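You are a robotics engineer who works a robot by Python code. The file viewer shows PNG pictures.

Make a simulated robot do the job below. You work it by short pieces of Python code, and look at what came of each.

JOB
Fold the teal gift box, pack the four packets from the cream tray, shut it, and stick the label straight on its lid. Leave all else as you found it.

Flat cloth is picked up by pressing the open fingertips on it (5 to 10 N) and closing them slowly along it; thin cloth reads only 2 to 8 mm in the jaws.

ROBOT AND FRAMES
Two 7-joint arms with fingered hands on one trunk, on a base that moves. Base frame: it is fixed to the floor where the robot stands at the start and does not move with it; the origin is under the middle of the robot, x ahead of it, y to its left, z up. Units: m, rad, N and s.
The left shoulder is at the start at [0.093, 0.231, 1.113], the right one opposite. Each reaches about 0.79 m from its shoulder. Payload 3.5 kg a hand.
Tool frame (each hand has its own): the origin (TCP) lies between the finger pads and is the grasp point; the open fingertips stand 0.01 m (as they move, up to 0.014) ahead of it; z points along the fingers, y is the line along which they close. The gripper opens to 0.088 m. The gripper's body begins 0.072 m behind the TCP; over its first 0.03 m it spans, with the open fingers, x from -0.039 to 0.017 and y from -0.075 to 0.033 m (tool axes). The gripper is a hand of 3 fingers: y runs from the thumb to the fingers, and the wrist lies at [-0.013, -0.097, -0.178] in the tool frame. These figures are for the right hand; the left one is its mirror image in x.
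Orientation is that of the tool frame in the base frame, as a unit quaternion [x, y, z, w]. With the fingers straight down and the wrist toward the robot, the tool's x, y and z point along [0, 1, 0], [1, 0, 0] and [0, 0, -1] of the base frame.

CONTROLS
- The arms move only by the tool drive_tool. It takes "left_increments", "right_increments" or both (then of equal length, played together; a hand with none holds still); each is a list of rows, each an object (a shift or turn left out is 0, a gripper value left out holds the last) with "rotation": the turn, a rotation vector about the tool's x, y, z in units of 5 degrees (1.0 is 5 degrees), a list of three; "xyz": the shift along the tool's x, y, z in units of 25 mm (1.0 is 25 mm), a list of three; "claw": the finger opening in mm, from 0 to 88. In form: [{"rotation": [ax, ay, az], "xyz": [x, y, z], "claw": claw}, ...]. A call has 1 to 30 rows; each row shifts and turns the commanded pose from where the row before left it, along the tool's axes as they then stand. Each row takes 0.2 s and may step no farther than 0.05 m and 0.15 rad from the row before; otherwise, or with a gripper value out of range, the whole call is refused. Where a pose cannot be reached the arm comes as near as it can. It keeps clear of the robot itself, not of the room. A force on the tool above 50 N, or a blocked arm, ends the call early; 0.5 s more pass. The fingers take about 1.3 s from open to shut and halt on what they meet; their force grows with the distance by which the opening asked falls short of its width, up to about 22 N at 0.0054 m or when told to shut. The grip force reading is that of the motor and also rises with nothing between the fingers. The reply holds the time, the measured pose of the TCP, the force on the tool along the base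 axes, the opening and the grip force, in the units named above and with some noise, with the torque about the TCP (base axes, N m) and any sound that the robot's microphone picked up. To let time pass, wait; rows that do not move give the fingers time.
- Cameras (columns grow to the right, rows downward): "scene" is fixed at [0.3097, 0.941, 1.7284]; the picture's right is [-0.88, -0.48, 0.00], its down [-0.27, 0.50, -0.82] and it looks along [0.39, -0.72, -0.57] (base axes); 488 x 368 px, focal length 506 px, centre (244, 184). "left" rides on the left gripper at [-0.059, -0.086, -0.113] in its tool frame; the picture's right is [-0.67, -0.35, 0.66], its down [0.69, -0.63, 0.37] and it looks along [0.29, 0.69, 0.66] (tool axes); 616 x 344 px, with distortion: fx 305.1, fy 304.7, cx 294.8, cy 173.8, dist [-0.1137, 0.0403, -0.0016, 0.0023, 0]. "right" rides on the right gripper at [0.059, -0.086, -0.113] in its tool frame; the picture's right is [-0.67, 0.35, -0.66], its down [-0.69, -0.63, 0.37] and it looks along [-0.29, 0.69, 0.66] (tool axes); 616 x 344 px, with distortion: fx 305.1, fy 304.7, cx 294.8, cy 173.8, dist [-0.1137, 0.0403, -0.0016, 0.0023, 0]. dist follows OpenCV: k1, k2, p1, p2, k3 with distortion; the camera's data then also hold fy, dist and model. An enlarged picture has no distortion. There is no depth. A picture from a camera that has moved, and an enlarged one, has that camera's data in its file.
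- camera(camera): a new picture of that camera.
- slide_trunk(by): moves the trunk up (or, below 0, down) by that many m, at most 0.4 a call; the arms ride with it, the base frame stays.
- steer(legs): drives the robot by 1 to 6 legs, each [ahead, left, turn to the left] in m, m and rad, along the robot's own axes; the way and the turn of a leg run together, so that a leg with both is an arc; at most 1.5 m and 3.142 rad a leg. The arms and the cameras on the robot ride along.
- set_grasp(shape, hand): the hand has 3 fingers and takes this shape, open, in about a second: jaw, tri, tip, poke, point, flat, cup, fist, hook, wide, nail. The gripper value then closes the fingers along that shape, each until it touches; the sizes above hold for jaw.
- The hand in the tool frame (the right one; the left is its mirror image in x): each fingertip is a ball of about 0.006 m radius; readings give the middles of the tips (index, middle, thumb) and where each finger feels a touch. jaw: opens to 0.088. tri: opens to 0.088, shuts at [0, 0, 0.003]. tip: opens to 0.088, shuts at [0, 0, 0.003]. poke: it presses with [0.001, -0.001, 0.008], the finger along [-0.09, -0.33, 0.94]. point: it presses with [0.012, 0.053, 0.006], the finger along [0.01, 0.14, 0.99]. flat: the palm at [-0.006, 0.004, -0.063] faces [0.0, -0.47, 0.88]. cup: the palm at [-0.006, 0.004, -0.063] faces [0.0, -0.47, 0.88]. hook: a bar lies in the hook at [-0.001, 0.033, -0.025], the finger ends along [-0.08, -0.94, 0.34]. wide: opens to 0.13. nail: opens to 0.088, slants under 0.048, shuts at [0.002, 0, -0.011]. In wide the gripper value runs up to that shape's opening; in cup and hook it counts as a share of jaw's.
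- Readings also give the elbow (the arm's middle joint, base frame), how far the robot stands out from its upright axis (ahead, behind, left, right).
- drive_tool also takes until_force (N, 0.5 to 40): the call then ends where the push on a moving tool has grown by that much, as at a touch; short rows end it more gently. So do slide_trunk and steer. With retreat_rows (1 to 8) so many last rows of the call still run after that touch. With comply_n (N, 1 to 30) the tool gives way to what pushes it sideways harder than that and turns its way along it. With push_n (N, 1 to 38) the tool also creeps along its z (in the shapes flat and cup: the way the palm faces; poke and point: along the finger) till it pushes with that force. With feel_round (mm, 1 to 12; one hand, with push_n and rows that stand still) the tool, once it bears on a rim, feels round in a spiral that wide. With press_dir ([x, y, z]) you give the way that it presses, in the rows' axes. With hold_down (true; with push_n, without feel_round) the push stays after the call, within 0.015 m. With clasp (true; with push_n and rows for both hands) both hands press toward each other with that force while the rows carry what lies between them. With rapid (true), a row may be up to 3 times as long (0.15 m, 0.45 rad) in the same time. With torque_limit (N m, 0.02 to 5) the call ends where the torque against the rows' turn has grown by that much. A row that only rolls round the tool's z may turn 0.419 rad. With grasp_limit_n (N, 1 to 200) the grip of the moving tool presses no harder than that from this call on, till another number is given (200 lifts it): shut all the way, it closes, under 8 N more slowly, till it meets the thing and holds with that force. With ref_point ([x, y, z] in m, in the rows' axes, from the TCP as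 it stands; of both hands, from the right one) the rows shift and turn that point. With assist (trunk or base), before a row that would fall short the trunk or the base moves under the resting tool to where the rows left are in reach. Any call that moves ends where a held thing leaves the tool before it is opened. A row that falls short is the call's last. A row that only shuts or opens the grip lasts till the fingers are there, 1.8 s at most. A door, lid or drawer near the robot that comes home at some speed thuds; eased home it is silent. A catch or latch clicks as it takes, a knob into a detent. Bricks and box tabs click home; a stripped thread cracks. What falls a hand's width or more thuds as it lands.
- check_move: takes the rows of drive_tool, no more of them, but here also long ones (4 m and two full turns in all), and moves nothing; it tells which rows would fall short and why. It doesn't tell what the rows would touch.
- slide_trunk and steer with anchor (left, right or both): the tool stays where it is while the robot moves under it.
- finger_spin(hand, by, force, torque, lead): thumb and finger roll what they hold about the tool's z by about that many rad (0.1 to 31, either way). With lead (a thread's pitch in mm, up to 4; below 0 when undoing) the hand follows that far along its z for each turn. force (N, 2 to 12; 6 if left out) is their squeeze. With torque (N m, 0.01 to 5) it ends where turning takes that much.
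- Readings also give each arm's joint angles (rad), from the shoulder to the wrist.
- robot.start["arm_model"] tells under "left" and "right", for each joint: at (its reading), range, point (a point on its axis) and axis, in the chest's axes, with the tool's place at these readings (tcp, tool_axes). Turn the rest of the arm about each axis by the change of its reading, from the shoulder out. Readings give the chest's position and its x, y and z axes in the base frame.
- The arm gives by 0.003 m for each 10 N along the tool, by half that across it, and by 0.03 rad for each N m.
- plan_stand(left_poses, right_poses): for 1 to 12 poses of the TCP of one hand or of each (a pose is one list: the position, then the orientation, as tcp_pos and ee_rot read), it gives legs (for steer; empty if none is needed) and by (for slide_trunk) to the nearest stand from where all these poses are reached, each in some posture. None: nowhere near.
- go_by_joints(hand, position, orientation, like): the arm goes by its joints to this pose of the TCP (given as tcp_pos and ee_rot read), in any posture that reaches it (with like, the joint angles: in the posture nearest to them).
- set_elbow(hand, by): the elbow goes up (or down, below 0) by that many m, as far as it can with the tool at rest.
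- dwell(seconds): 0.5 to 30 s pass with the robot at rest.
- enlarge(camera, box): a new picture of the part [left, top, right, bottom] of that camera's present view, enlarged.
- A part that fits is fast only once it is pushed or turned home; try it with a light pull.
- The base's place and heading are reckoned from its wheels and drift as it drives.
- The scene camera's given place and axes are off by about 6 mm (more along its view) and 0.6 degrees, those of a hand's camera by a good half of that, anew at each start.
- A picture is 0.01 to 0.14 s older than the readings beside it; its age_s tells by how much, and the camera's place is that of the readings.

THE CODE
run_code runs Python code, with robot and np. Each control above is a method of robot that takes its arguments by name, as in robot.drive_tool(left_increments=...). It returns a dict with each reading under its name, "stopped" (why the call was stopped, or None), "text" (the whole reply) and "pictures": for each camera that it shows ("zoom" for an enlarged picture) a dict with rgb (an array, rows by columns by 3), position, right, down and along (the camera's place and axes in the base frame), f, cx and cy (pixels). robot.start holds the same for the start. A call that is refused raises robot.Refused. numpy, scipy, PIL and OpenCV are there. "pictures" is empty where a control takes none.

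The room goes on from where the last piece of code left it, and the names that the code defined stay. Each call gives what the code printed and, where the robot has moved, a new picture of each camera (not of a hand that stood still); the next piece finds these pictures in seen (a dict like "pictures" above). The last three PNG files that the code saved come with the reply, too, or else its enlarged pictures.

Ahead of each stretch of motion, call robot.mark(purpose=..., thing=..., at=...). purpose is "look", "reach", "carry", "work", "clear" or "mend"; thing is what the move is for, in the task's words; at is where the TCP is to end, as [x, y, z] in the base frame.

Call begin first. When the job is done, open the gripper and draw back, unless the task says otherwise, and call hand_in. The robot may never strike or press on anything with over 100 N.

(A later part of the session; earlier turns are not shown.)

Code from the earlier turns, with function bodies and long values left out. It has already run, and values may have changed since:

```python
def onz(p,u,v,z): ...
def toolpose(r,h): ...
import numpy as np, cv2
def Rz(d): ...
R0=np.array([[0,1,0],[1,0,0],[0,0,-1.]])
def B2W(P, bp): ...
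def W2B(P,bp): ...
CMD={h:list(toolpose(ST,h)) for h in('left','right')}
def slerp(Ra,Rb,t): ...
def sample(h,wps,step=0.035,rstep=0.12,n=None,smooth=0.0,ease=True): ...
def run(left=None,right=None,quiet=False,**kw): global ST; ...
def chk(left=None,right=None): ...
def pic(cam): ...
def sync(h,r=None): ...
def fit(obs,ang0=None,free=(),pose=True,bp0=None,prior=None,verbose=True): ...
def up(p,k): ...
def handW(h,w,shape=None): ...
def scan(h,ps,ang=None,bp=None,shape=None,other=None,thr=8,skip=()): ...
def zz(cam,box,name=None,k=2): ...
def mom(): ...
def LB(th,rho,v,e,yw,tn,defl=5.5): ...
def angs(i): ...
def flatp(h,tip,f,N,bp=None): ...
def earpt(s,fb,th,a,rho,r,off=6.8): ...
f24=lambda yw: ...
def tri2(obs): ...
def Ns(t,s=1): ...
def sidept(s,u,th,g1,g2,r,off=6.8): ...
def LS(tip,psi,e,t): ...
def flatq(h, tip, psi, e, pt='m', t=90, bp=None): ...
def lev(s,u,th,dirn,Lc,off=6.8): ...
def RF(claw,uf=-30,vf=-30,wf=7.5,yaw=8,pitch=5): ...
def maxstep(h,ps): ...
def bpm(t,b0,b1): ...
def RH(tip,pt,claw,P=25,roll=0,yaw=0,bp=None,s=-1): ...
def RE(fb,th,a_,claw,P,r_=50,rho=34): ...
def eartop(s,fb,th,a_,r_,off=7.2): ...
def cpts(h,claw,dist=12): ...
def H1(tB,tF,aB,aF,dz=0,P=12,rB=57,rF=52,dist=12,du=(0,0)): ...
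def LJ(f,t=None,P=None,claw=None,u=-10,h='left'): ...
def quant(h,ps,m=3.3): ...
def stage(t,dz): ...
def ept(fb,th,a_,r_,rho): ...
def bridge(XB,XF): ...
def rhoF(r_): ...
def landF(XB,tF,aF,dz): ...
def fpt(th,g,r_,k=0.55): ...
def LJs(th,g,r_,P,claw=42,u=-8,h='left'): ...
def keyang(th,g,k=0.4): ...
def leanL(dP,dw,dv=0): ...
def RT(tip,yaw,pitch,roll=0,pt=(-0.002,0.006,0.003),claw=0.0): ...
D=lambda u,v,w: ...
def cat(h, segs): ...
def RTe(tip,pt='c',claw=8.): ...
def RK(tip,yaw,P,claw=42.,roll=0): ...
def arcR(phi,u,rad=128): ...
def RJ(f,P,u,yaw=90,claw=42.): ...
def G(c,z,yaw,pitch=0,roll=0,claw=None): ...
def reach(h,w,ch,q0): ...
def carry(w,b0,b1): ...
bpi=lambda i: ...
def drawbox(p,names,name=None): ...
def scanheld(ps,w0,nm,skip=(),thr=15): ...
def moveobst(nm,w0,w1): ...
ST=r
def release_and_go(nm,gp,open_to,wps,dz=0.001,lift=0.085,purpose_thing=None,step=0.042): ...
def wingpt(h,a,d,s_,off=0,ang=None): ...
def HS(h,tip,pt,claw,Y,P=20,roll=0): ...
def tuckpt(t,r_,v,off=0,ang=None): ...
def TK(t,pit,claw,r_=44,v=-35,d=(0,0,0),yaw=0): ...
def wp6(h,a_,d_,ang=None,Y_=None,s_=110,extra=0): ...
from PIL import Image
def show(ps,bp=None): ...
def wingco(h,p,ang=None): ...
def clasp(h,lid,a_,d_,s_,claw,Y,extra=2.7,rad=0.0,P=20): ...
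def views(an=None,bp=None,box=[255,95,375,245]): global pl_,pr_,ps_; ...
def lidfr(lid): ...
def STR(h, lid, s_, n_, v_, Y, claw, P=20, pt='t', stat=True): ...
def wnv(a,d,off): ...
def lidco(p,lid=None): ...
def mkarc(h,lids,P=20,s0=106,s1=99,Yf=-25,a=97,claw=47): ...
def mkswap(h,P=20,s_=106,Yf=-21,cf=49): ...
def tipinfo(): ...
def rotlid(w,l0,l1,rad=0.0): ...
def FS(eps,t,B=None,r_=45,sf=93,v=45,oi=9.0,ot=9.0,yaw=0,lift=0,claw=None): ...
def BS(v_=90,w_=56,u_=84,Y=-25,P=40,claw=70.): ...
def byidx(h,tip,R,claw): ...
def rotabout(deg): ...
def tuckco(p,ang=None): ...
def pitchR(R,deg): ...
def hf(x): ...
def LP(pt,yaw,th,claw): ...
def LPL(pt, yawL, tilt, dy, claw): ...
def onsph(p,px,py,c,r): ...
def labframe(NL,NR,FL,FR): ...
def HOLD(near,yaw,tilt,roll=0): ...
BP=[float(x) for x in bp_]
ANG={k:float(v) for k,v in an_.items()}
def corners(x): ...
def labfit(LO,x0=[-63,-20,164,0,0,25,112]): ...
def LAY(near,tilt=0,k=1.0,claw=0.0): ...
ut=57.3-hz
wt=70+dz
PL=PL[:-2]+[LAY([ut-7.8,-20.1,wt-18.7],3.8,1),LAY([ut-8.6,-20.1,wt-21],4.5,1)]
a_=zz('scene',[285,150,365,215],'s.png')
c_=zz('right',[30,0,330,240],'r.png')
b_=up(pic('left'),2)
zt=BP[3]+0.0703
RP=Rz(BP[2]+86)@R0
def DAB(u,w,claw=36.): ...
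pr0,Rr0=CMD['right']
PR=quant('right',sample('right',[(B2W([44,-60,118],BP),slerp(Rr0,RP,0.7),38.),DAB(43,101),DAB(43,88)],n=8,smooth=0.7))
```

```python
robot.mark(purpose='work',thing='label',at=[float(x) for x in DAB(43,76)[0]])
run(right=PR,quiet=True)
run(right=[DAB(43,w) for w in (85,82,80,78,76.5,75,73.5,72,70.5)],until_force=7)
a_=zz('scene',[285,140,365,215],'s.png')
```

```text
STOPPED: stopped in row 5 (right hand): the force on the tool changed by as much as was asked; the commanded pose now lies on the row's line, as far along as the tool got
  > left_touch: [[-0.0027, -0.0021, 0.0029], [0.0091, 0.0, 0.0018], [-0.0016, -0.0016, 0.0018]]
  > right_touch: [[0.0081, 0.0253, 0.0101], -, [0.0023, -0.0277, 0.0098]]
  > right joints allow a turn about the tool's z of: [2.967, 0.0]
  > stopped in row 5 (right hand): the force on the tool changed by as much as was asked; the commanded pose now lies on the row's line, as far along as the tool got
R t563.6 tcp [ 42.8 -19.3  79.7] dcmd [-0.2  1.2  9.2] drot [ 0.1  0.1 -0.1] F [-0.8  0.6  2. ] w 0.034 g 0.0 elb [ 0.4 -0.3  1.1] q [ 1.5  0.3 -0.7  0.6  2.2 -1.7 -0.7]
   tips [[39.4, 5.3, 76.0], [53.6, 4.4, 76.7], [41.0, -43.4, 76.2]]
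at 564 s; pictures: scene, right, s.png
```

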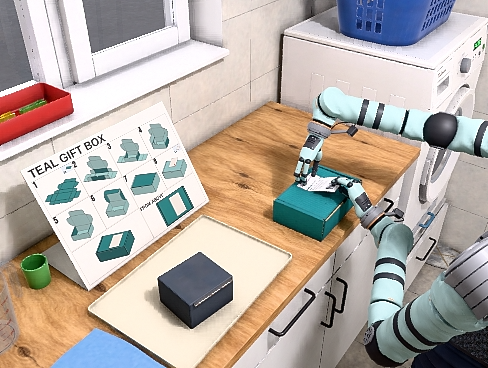

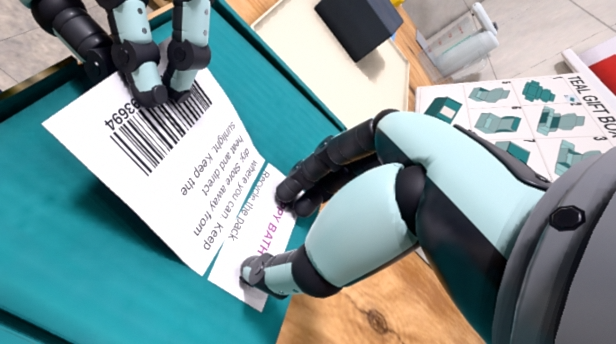

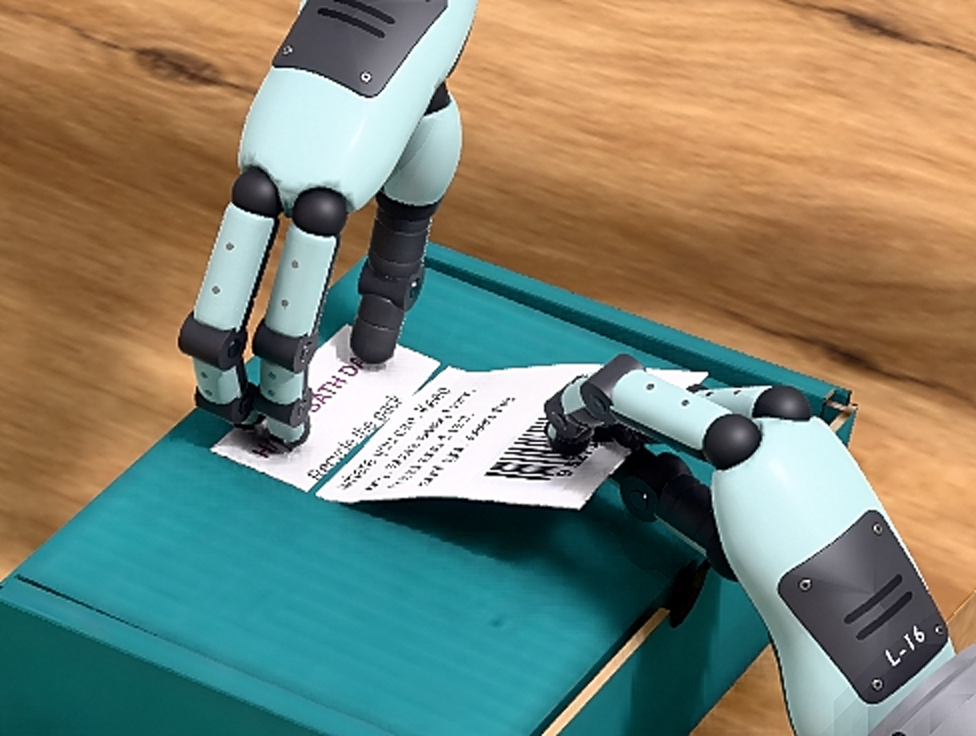

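```python
CMD['right']=list(DAB(43,79.0)[:2]);sync('right')
p,R=CMD['left'];yv=R[:,1]
PL=[(p,R,0.),(p,R,0.),(p,R,0.),(p+yv*0.004,R,9.),(p+yv*0.0075,R,16.),(p+yv*0.0075+D(-6,0,0),R,16.),(p+yv*0.0075+D(-16,1,0),R,16.),(p+yv*0.0075+D(-28,4,0),R,16.),(p+yv*0.0095+D(-43,12,4),R,22.),(p+yv*0.011+D(-60,28,12),R,30.),(p+D(-76,52,34),R,38.),(p+D(-88,80,45),R,46.),(p+D(-95,102,52),R,54.),(p+D(-97,112,55),R,60.)]
PR=[DAB(43,77.5),DAB(43,76.2)]+[DAB(43,75.5)]*12
for i in (4,6,8,9,13): scan('left',[PL[i]],dict(ANG,lid=90),BP,thr=15)
chk(left=PL,right=PR)
robot.mark(purpose='clear',thing='label',at=[float(x) for x in PL[-1][0]])
run(left=PL,right=PR)
a_=zz('scene',[285,140,365,215],'s.png')
c_=up(pic('right'),2);Image.fromarray(c_['rgb']).save('r.png')
```

```text
left near: thumb-F 9@0, thumb-lid 14@0, thumb-tuck 14@0
left near: thumb-F 11@0
left near: none
left near: none
left near: none
14 rows; every row is in reach
left fingertips at the last pose, as now bent (base frame): [[0.523, -0.015, 1.031], [0.529, -0.003, 1.031], [0.521, -0.012, 1.024]]
right fingertips at the last pose, as now bent (base frame): [[0.687, -0.123, 0.953], [0.701, -0.126, 0.954], [0.682, -0.172, 0.954]]
  > right_touch: [-, [-0.0125, 0.0229, 0.0104], [0.0028, -0.0278, 0.0096]]
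  > left joints allow a turn about the tool's z of: [1.222, -0.873]
  > right joints allow a turn about the tool's z of: [2.967, 0.0]
L t567.6 tcp [-139.2   93.8  146.9] dcmd [ 0.7 -0.2 -1.8] drot [-0.3  0.   0.1] F [ 0.9  0.2 -0.4] w 0.0613 g 0.1 elb [0.3 0.3 0.9] q [ 0.2  0.4 -0.9  2.3  1.4  1.2 -1.9]
   tips [[-127.0, 95.6, 181.6], [-122.8, 108.1, 177.2], [-149.4, 85.5, 109.7]]
R t567.6 tcp [ 42.7 -22.   79.2] dcmd [-0.3 -1.5  3.7] drot [ 0.1 -0.2  0.5] F [ 1.4 -0.1  7.1] w 0.0358 g 0.1 elb [ 0.4 -0.3  1.1] q [ 1.5  0.3 -0.7  0.6  2.2 -1.7 -0.7]
   tips [[38.8, 1.9, 76.3], [53.3, 1.8, 76.2], [41.0, -45.9, 76.0]]
at 568 s; pictures: scene, left, s.png, r.png
```

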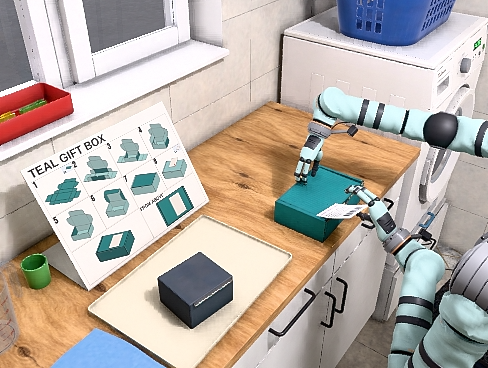

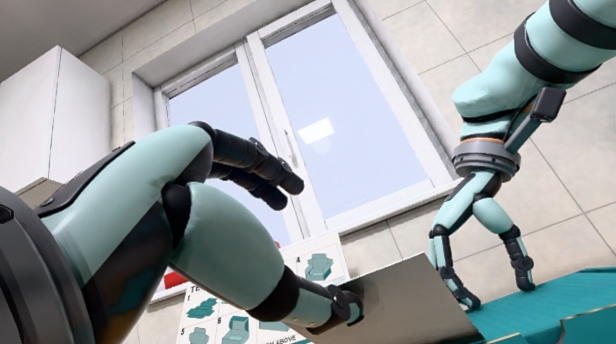

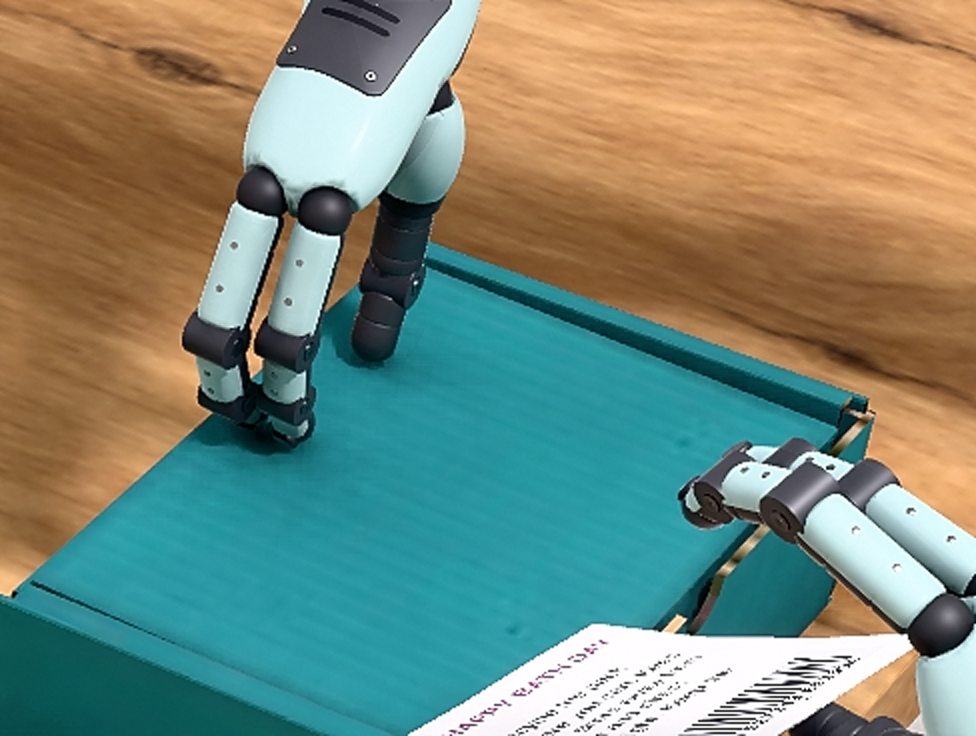

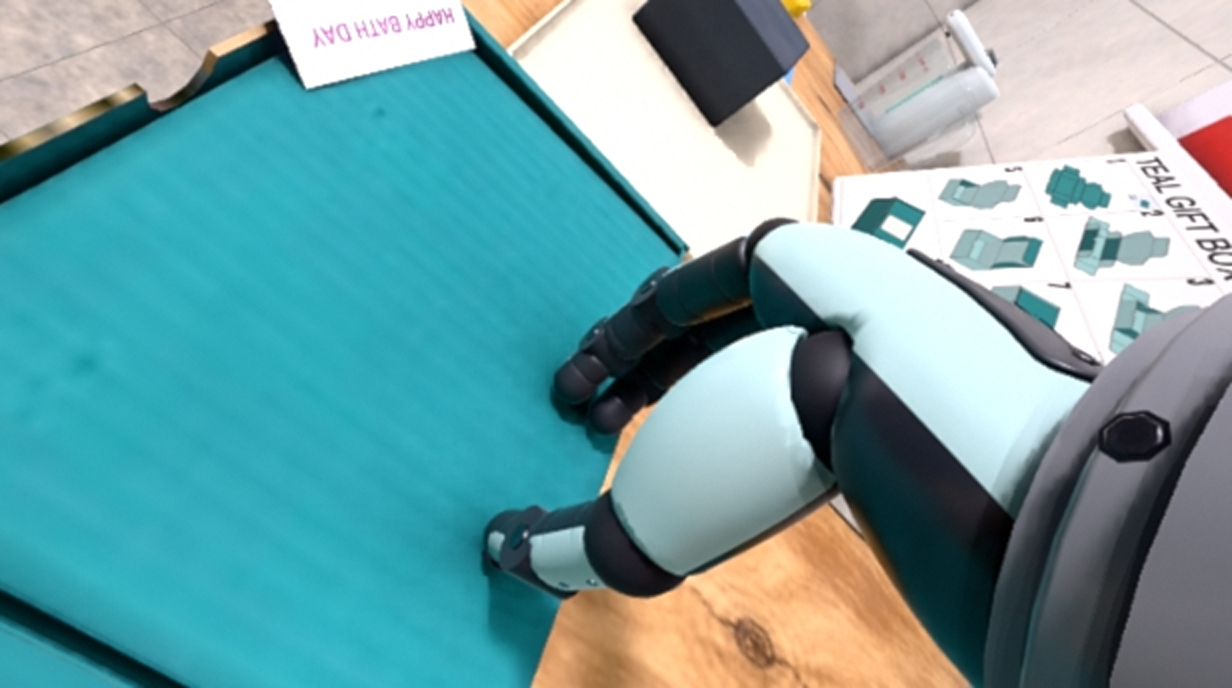

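```python
a_=zz('scene',[310,178,380,228],'s.png')
b_=zz('left',[270,240,420,344],'l.png')
b2=zz('left',[270,200,500,344],'l2.png')
print(ST['text'])
```

```text
time: 567.6
left_tcp_pos: [0.5217, -0.0098, 1.0275]
left_ee_rot: [0.607, 0.495, 0.235, 0.576]
left_wrist_force: [0.9, 0.1, -0.4]
left_torque: [0.01, 0.01, -0.01]
left_width: 0.0613
left_grip_force: 0.1
left_shape: wide
left_fingertips: [[-0.0048, 0.0365, 0.0026], [0.0091, 0.0361, 0.003], [0.0001, -0.0394, 0.0021]]
left_joint angles: [0.195, 0.351, -0.887, 2.311, 1.382, 1.161, -1.913]
left_elbow: [0.2877, 0.332, 0.8674]
right_tcp_pos: [0.6869, -0.1484, 0.9598]
right_ee_rot: [0.096, 0.995, 0.001, 0.002]
right_wrist_force: [1.4, -0.3, 7.1]
right_torque: [-0.01, -0.04, -0.04]
right_width: 0.0358
right_grip_force: 0.1
right_shape: jaw
right_fingertips: [[0.0054, 0.0236, 0.0029], [-0.0091, 0.0244, 0.003], [0.0003, -0.024, 0.0031]]
right_touch: [-, [-0.0125, 0.0229, 0.0104], [0.0028, -0.0278, 0.0096]]
right_joint angles: [1.478, 0.319, -0.735, 0.611, 2.15, -1.73, -0.677]
right_elbow: [0.3925, -0.27, 1.125]
left joints allow a turn about the tool's z of: [1.222, -0.873]
right joints allow a turn about the tool's z of: [2.967, 0.0]
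trunk travel left (down, up): [-0.237, 0.218]
robot x, y, heading: [0.1049, 0.0547, -0.298]
stands out: [0.695, 0.262, 0.393, 0.307]
chest position: [0.1166, 0.0472, 1.1609]
chest axes: [[0.9482, -0.2909, -0.1279], [0.2933, 0.956, -0.0002], [0.1223, -0.0373, 0.9918]]
at 568 s; pictures: s.png, l.png, l2.png
```

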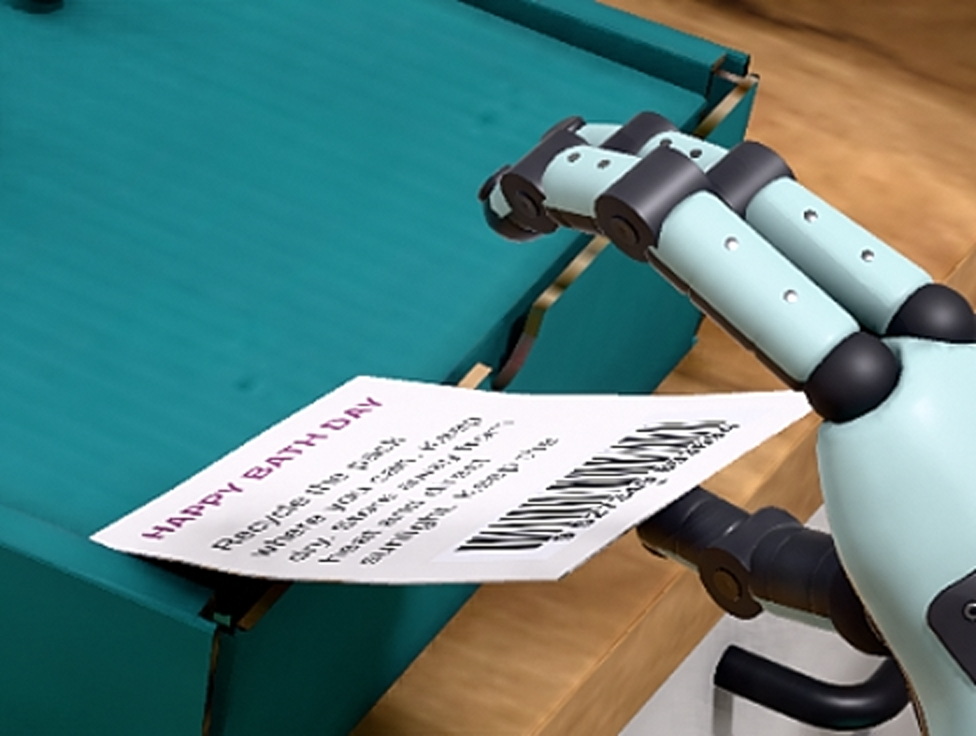

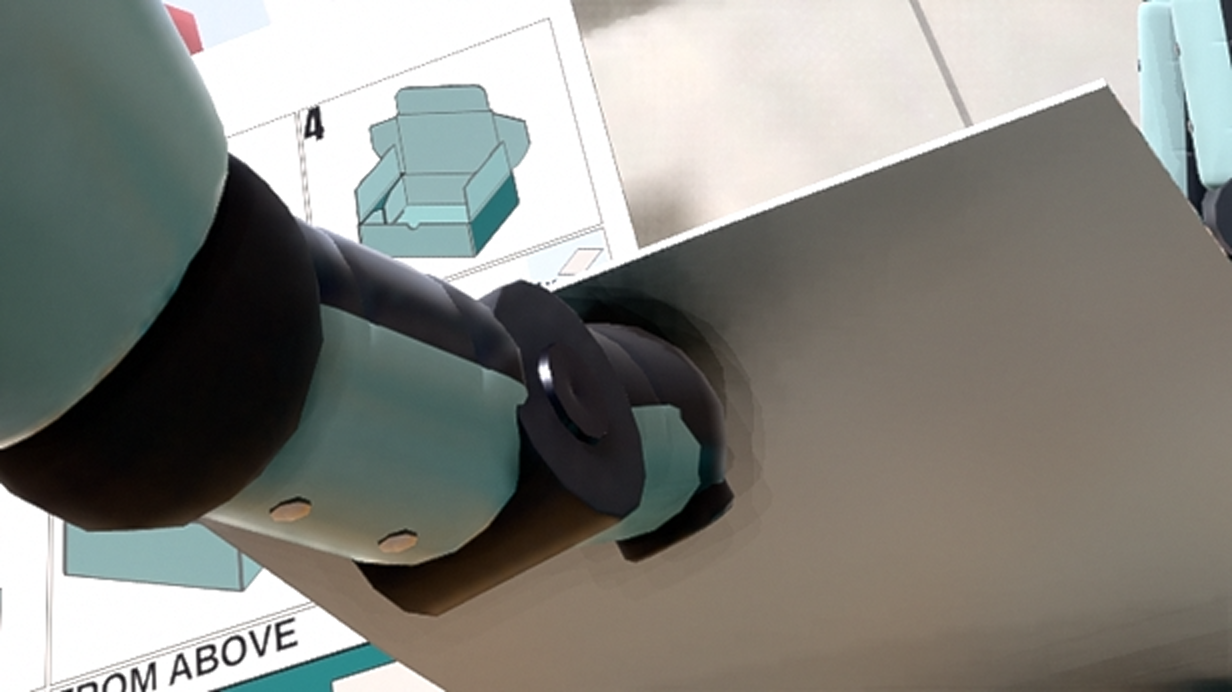

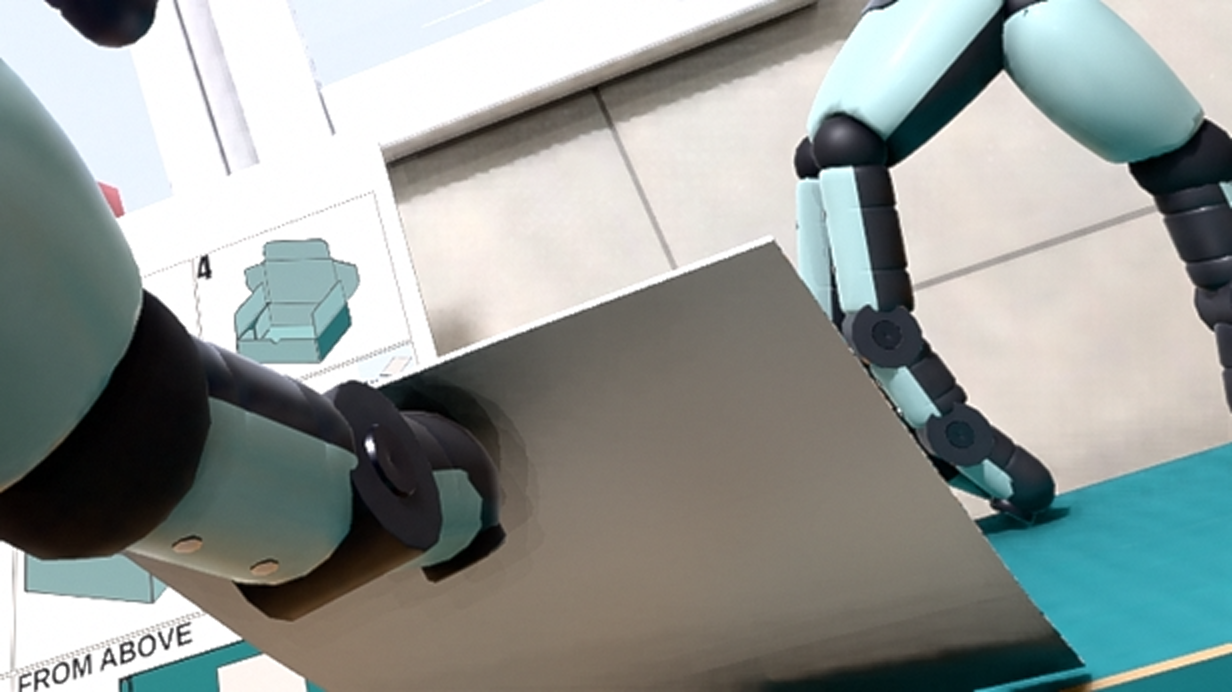

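```python
ps_=zz('scene',[265,150,375,245],'s.png')
NRn,r=tri2([(a_,812,390),(b2,773,237)]);print('NR',W2B(NRn,BP),r)
FRn,r=tri2([(a_,359,376),(c_,305,88)]);print('FR',W2B(FRn,BP),r)
FLn,r=tri2([(a_,89,539),(c_,475,48)]);print('FL',W2B(FLn,BP),r)
sol,_=onsph(a_,557,580,NRn,0.0763);print('NL',[W2B(s,BP) for s in sol])
p,R=toolpose(ST,'left');print('thumb',W2B(p+R@np.array(ST['left_fingertips'][2]),BP))
```

```text
NR [-157.    50.   121.2] [ 0.4 -0.7 -0.3  0.8]
FR [-64.2  24.6  66.8] [0.5 0.1 0.5 0.2]
FL [-46.9  97.5  67.6] [-0.4 -0.2 -0.4 -0.2]
NL [array([-145.3,  125.4,  122.1]), array([-115.6,   46.7,   57.2])]
thumb [-149.4   85.5  109.7]
at 568 s; pictures: s.png
```

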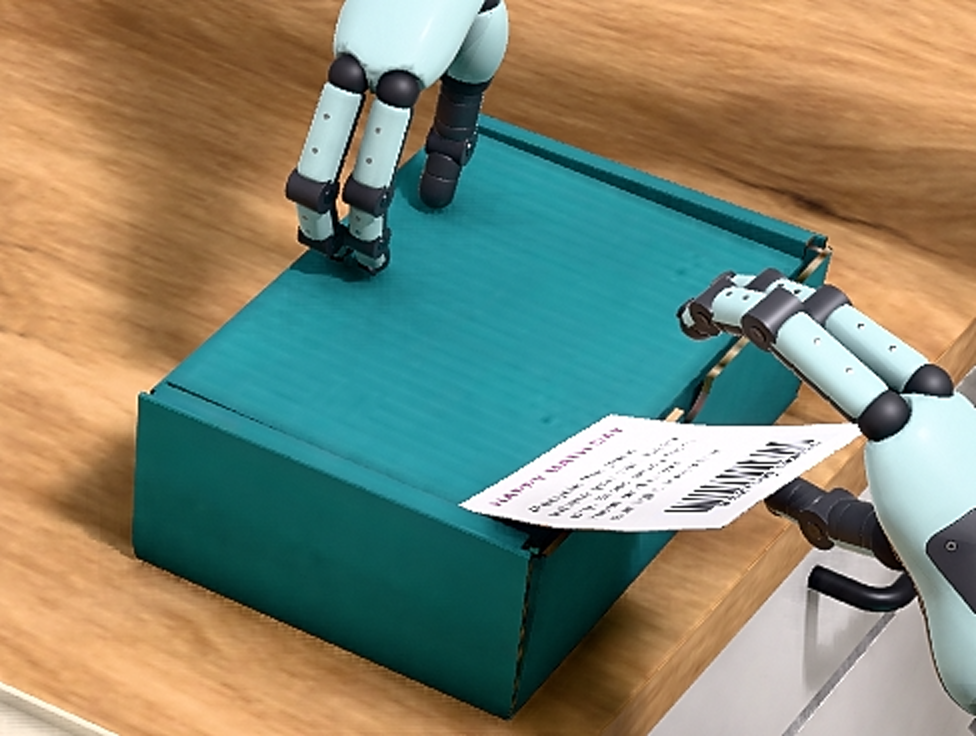

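```python
obs=[(ps_,'base',(71.6,109,0),134,556),(ps_,'base',(-71.6,109,0),511,718),(ps_,'F',(-140,-106,0),830,250),(ps_,'lid',(140.2,97.2,0),166,383),(ps_,'base',(-71.6,-109,0),799,396),
(c_,'lid',(140.2,97.2,0),679,255)]
bp_,an_=fit(obs,ANG,());print(bp_)
BPold=list(BP);BP=[float(x) for x in bp_]
p,R=CMD['left'];pm,Rm=toolpose(ST,'left');yv=R[:,1]
Tn=pm+Rm@np.array(ST['left_fingertips'][2])
def rep(c,k):
    Rn=Rz(-8*k)@R
    return (Tn+(p-pm)+D(3*k,0,5*k)-Rn@np.array([0,-0.0065-c/2000-0.0029*(1-k),0.0021]),Rn,float(c))
PLa=[rep(c,k) for c,k in ((54,0.1),(47,0.22),(40,0.34),(33,0.46),(26,0.58),(19,0.7),(13,0.8),(7,0.9),(0,1.0))]
PLa+= [PLa[-1]]*4
print([W2B(w[0],BP).round(1).tolist() for w in PLa[:9]],W2B(p,BP))
Rt=Rz(13)@PLa[-1][1]
chk(left=PLa+[(B2W([-100,40,135],BP),slerp(PLa[-1][1],Rt,0.5),0.),(B2W([-50,-18,135],BP),Rt,0.),(B2W([-43,-18,94],BP),Rt,0.),(B2W([-75,-18,100],BP),Rt,20.)])
scan('left',PLa,dict(ANG,lid=90),BP,thr=30)
```

```text
pose [ 0.6 -0.1 -7.6  0.9] d [-6.2  1.1 -0.1] ang {'F': 86.4, 'B': 91.8, 'eBL': 90.0, 'eFL': 90.0, 'oL': 90.0, 'sL': 72.0, 'iL': 108.0, 'lid': 92.0, 'eBR': 90.0, 'eFR': 90.0, 'oR': 90.0, 'sR': 76.0, 'iR': 104.0, 'tuck': 90.0, 'wL': 87.0, 'wR': 87.0} res [ 1.   0.7 -1.4  1.  -0.2 -0.3  1.  -0.  -1.   0.2 -1.4  1.2]
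[np.float64(0.6412339611627689), np.float64(-0.11990962080032133), np.float64(-7.621028650338485), 0.8806445960604489]
[[-134.3, 92.6, 146.1], [-135.0, 91.8, 143.1], [-135.8, 90.9, 140.1], [-136.5, 90.2, 137.2], [-137.3, 89.4, 134.2], [-138.1, 88.7, 131.2], [-138.9, 88.2, 128.6], [-139.6, 87.6, 126.0], [-140.5, 87.1, 123.0]] [-133.7   93.5  148.7]
17 rows; every row is in reach
left fingertips at the last pose, as now bent (base frame): [[0.578, -0.127, 1.015], [0.582, -0.115, 1.012], [0.555, -0.136, 0.944]]
left near: none
at 568 s; pictures: scene
```

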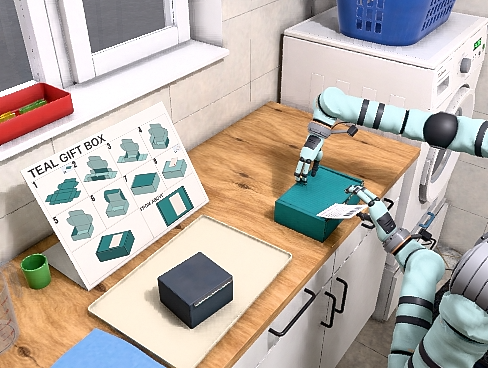

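```python
pr0,Rr0=CMD['right']
PR=[(pr0+D(0,0,d),Rr0,36.) for d in (5,14,26,38,47,52)];PR+=[PR[-1]]*(len(PLa)-len(PR))
robot.mark(purpose='mend',thing='label',at=[float(x) for x in PLa[-1][0]])
run(left=PLa,right=PR,grasp_limit_n=8)
a_=zz('scene',[310,175,380,228],'s.png')
b_=zz('left',[230,150,480,344],'l.png')
```

```text
> left_mean force: [-0.12, -0.07, -0.03]
  > left_touch: [-, -, [-0.0027, -0.0022, -0.0001]]
  > right_mean force: [-0.17, 0.02, -0.02]
  > left joints allow a turn about the tool's z of: [2.094, -1.222]
  > right joints allow a turn about the tool's z of: [2.967, 0.0]
L t570.7 tcp [-139.    87.3  124.1] dcmd [1.5 0.3 1. ] drot [-0.1 -0.1  0.2] F [ 0.2 -0.6  0.5] w 0.0156 g 8.5 elb [0.3 0.4 0.9] q [ 0.2  0.5 -0.9  2.3  1.4  1.1 -1.7]
   tips [[-136.9, 83.2, 132.3], [-129.8, 96.2, 132.2], [-141.5, 85.3, 118.1]]
R t570.7 tcp [ 48.8 -22.  128.7] dcmd [-0.5 -1.3  1.2] drot [0.  0.1 0.5] F [ 0.3 -0.1 -0.6] w 0.0365 g 0.0 elb [ 0.4 -0.3  1.1] q [ 1.5  0.4 -0.7  0.6  2.2 -1.8 -0.6]
   tips [[44.8, 1.9, 125.8], [59.3, 1.8, 125.6], [47.1, -47.2, 125.8]]
at 571 s; pictures: scene, right, left, s.png, l.png
```

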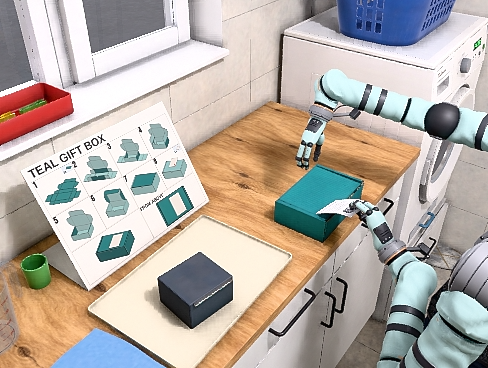

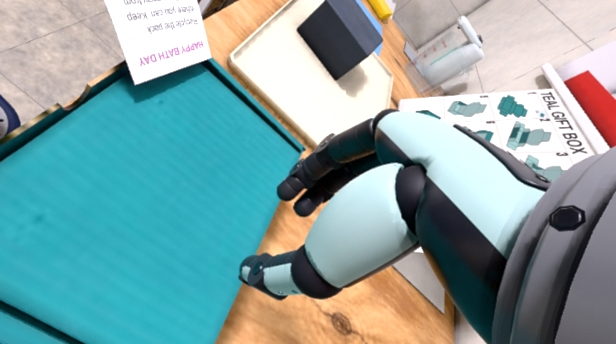

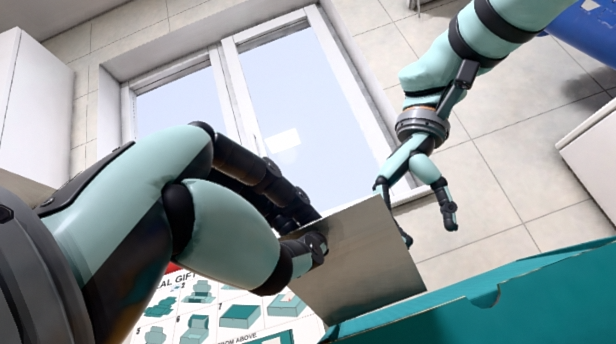

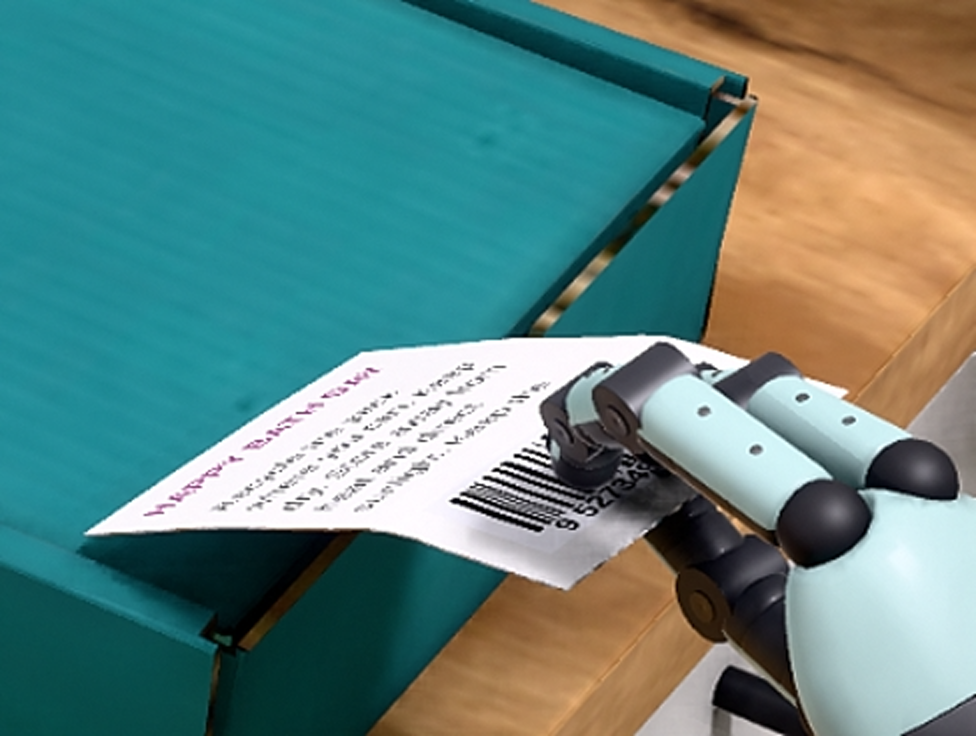

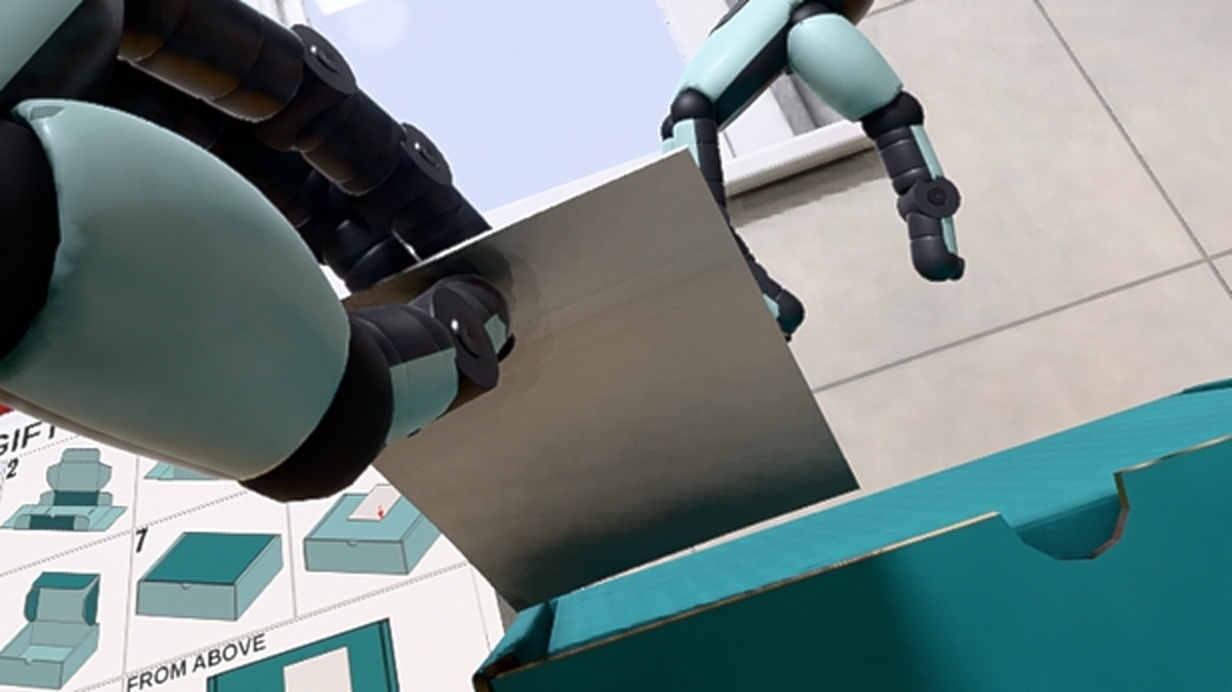

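```python
r=robot.dwell(seconds=1.0)
print({k:r[k] for k in r if k.startswith('left_') and k not in ('left_joint angles','left_elbow')})
ST=r
a_=zz('scene',[310,175,380,228],'s.png')
b_=zz('left',[230,150,480,344],'l.png')
c_=zz('right',[60,0,280,120],'r.png')
```

```text
{'left_tcp_pos': [0.515, -0.0149, 1.0046], 'left_ee_rot': [0.64, 0.451, 0.196, 0.59], 'left_wrist_force': [-0.2, -0.1, -0.4], 'left_mean force': [-0.16, -0.1, -0.16], 'left_torque': [0.07, 0.0, 0.02], 'left_width': 0.0076, 'left_grip_force': 8.5, 'left_shape': 'wide', 'left_fingertips': [[-0.0036, 0.0054, 0.0019], [0.0092, 0.0079, 0.0027], [-0.0004, -0.0039, -0.0005]], 'left_touch': [[-0.0038, 0.0008, 0.0007], [0.0099, 0.0032, 0.0009], [-0.0018, 0.0011, 0.0009]]}
at 572 s; pictures: scene, left, s.png, l.png, r.png
```

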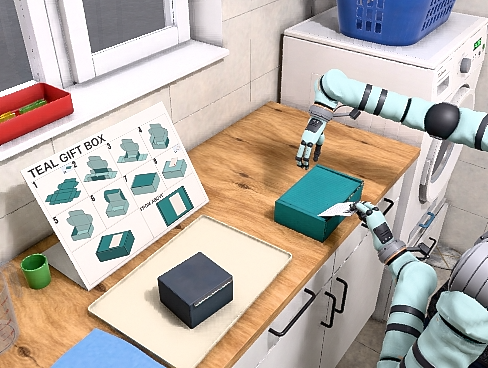

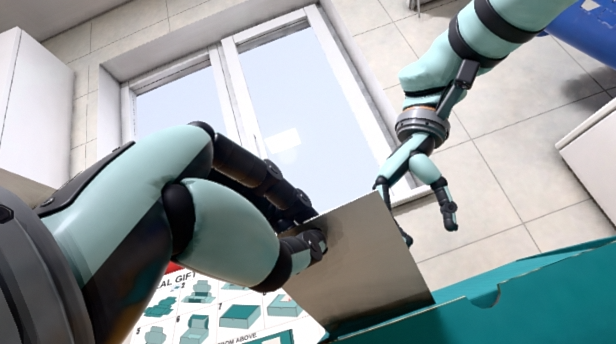

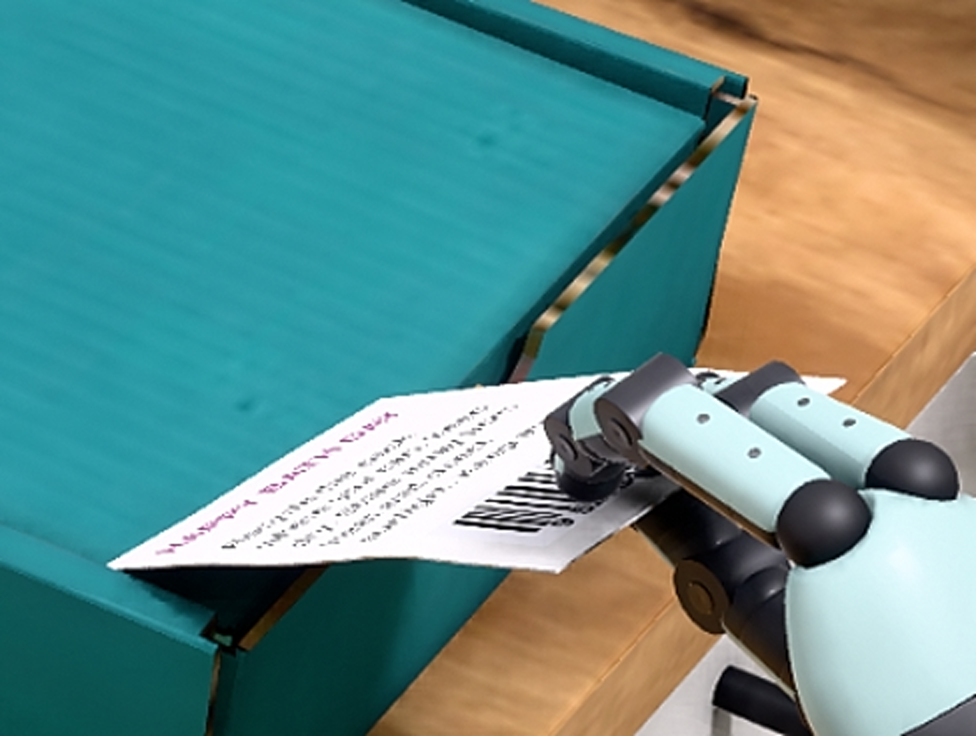

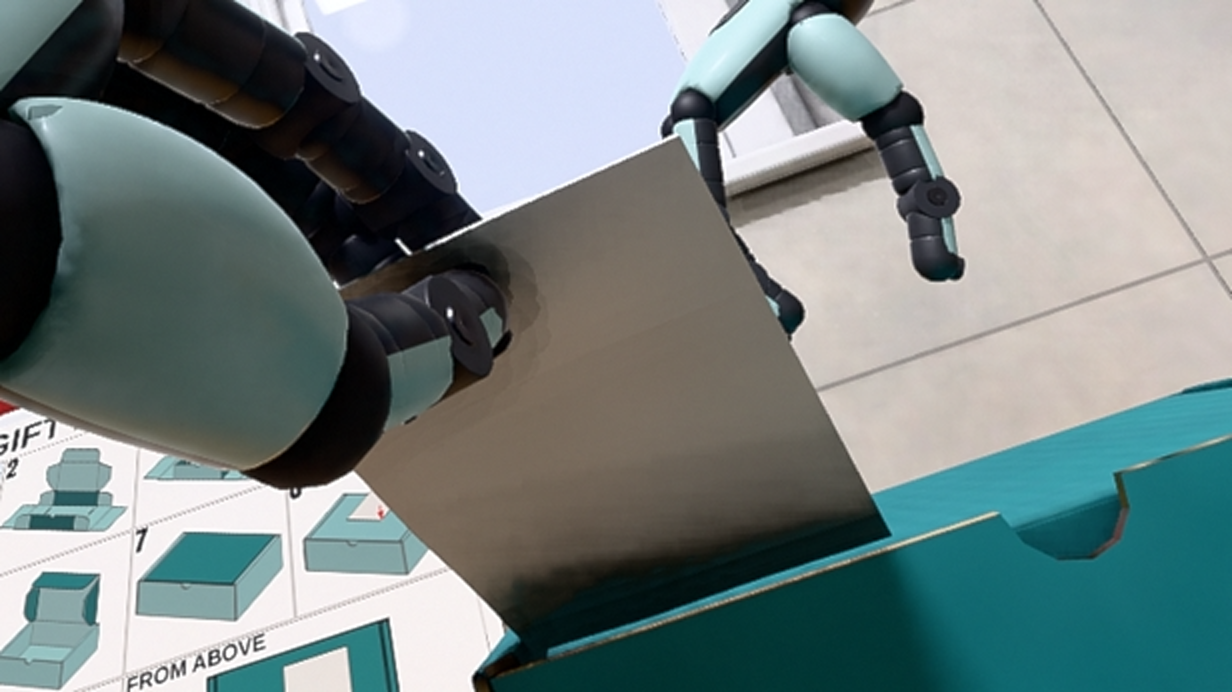

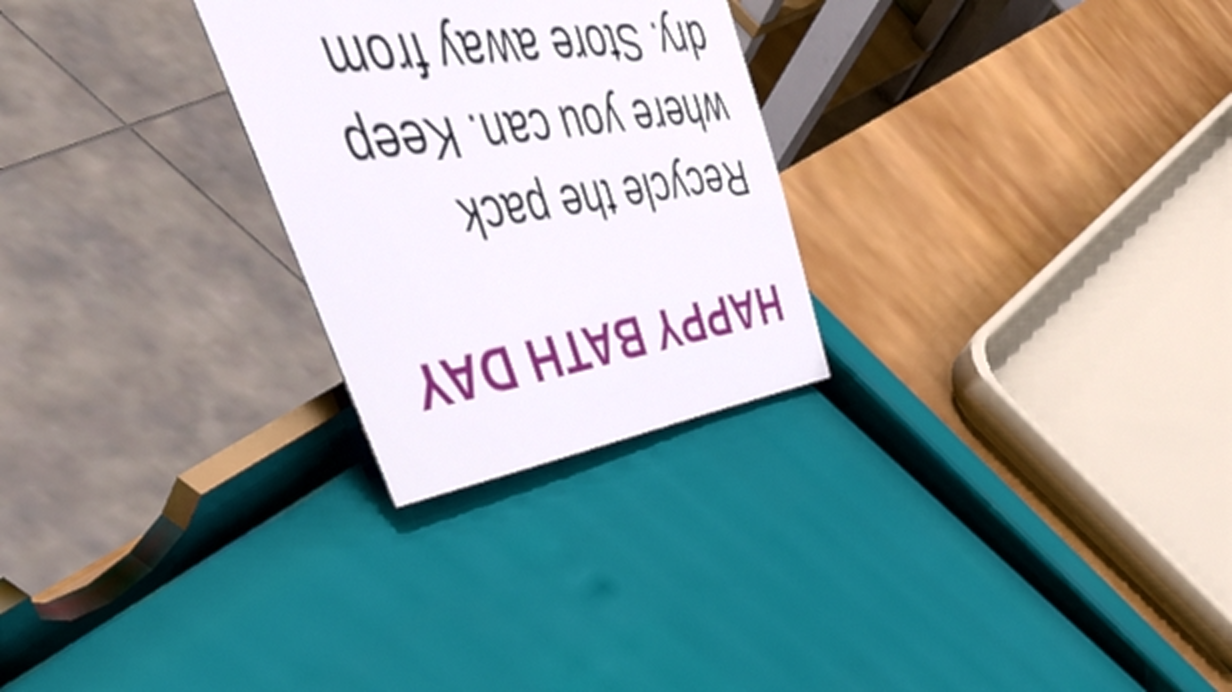

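```python
LO=[(a_,'FL',107,566),(a_,'FR',382,398),(a_,'NL',558,572),(a_,'NR',846,379),(b_,'FR',891,536),(b_,'NR',679,135),(c_,'FR',395,508),(c_,'FL',831,377)]
x_=labfit(LO,[-148,88,128,-14,0,28,112])
pm,Rm=toolpose(ST,'left');pc,Rc=CMD['left'];N0=B2W(x_[:3],BP)
wH=LAY([-52,-20,143],-3,1)
PL=sample('left',[(pc+D(3,-3,18),slerp(Rc,wH[1],0.1),0.),LAY([-95,28,150],-2,0.6),wH],n=12,smooth=0.8)
wF=LAY([-55,-20,96],-2,1)
print(maxstep('left',PL));scan('left',[wF],dict(ANG,lid=90),BP,thr=20)
chk(left=PL+[LAY([-50,-20,120],-2,1),wF,(wF[0]+D(-30,0,5),wF[1],20.)])
```

```text
[-147.1   87.3  128.2  -14.    -1.3   31.7  114.5] [-2.1  1.  -0.3  0.2 -0.6 -0.3  0.2  0.8  1.2 -1.   0.9 -1.   0.1 -0.8 -0.3 -0.5]
(np.float64(0.013810057416190258), np.float64(0.0249942617825092))
left near: thumb-F 4@0, thumb-lid 9@0, thumb-tuck 9@0, thenar-F 19@0
15 rows; every row is in reach
left fingertips at the last pose, as now bent (base frame): [[0.564, -0.132, 0.983], [0.569, -0.119, 0.982], [0.561, -0.129, 0.974]]
at 572 s; pictures: scene
```

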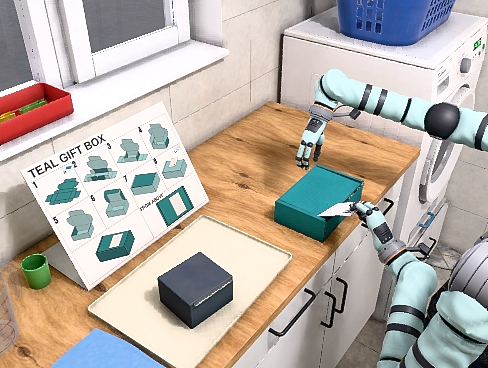

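```python
wH=LAY([-50,-20,146],-3,1)
PL=sample('left',[(pc+D(3,-3,20),slerp(Rc,wH[1],0.1),0.),LAY([-95,28,152],-2,0.6),wH],n=12,smooth=0.8)
robot.mark(purpose='mend',thing='label',at=[float(x) for x in wH[0]])
run(left=PL+[PL[-1]]*2)
a_=zz('scene',[290,145,365,200],'s.png')
b_=zz('left',[230,150,480,344],'l.png')
c_=zz('right',[0,0,330,344],'r.png')
```

```text
> left_mean force: [-0.24, -0.3, 0.06]
  > left_touch: [[-0.0047, 0.0005, 0.0007], [0.0104, 0.0024, 0.0017], [-0.0006, 0.0001, 0.0008]]
  > right_mean force: [0.0, -0.03, 0.07]
  > left joints allow a turn about the tool's z of: [2.618, -0.349]
L t575.9 tcp [-43.  -18.  142.5] dcmd [0.5 0.2 1.2] drot [ 0.1  0.  -0.1] F [-0.7  0.1  0.4] w 0.006 g 7.9 elb [0.3 0.2 0.9] q [ 0.5  0.  -0.8  1.7  1.3  1.2 -1.8]
   tips [[-41.6, -22.3, 147.5], [-36.9, -9.2, 146.2], [-44.2, -19.8, 138.9]]
at 576 s; pictures: scene, left, s.png, l.png, r.png
```

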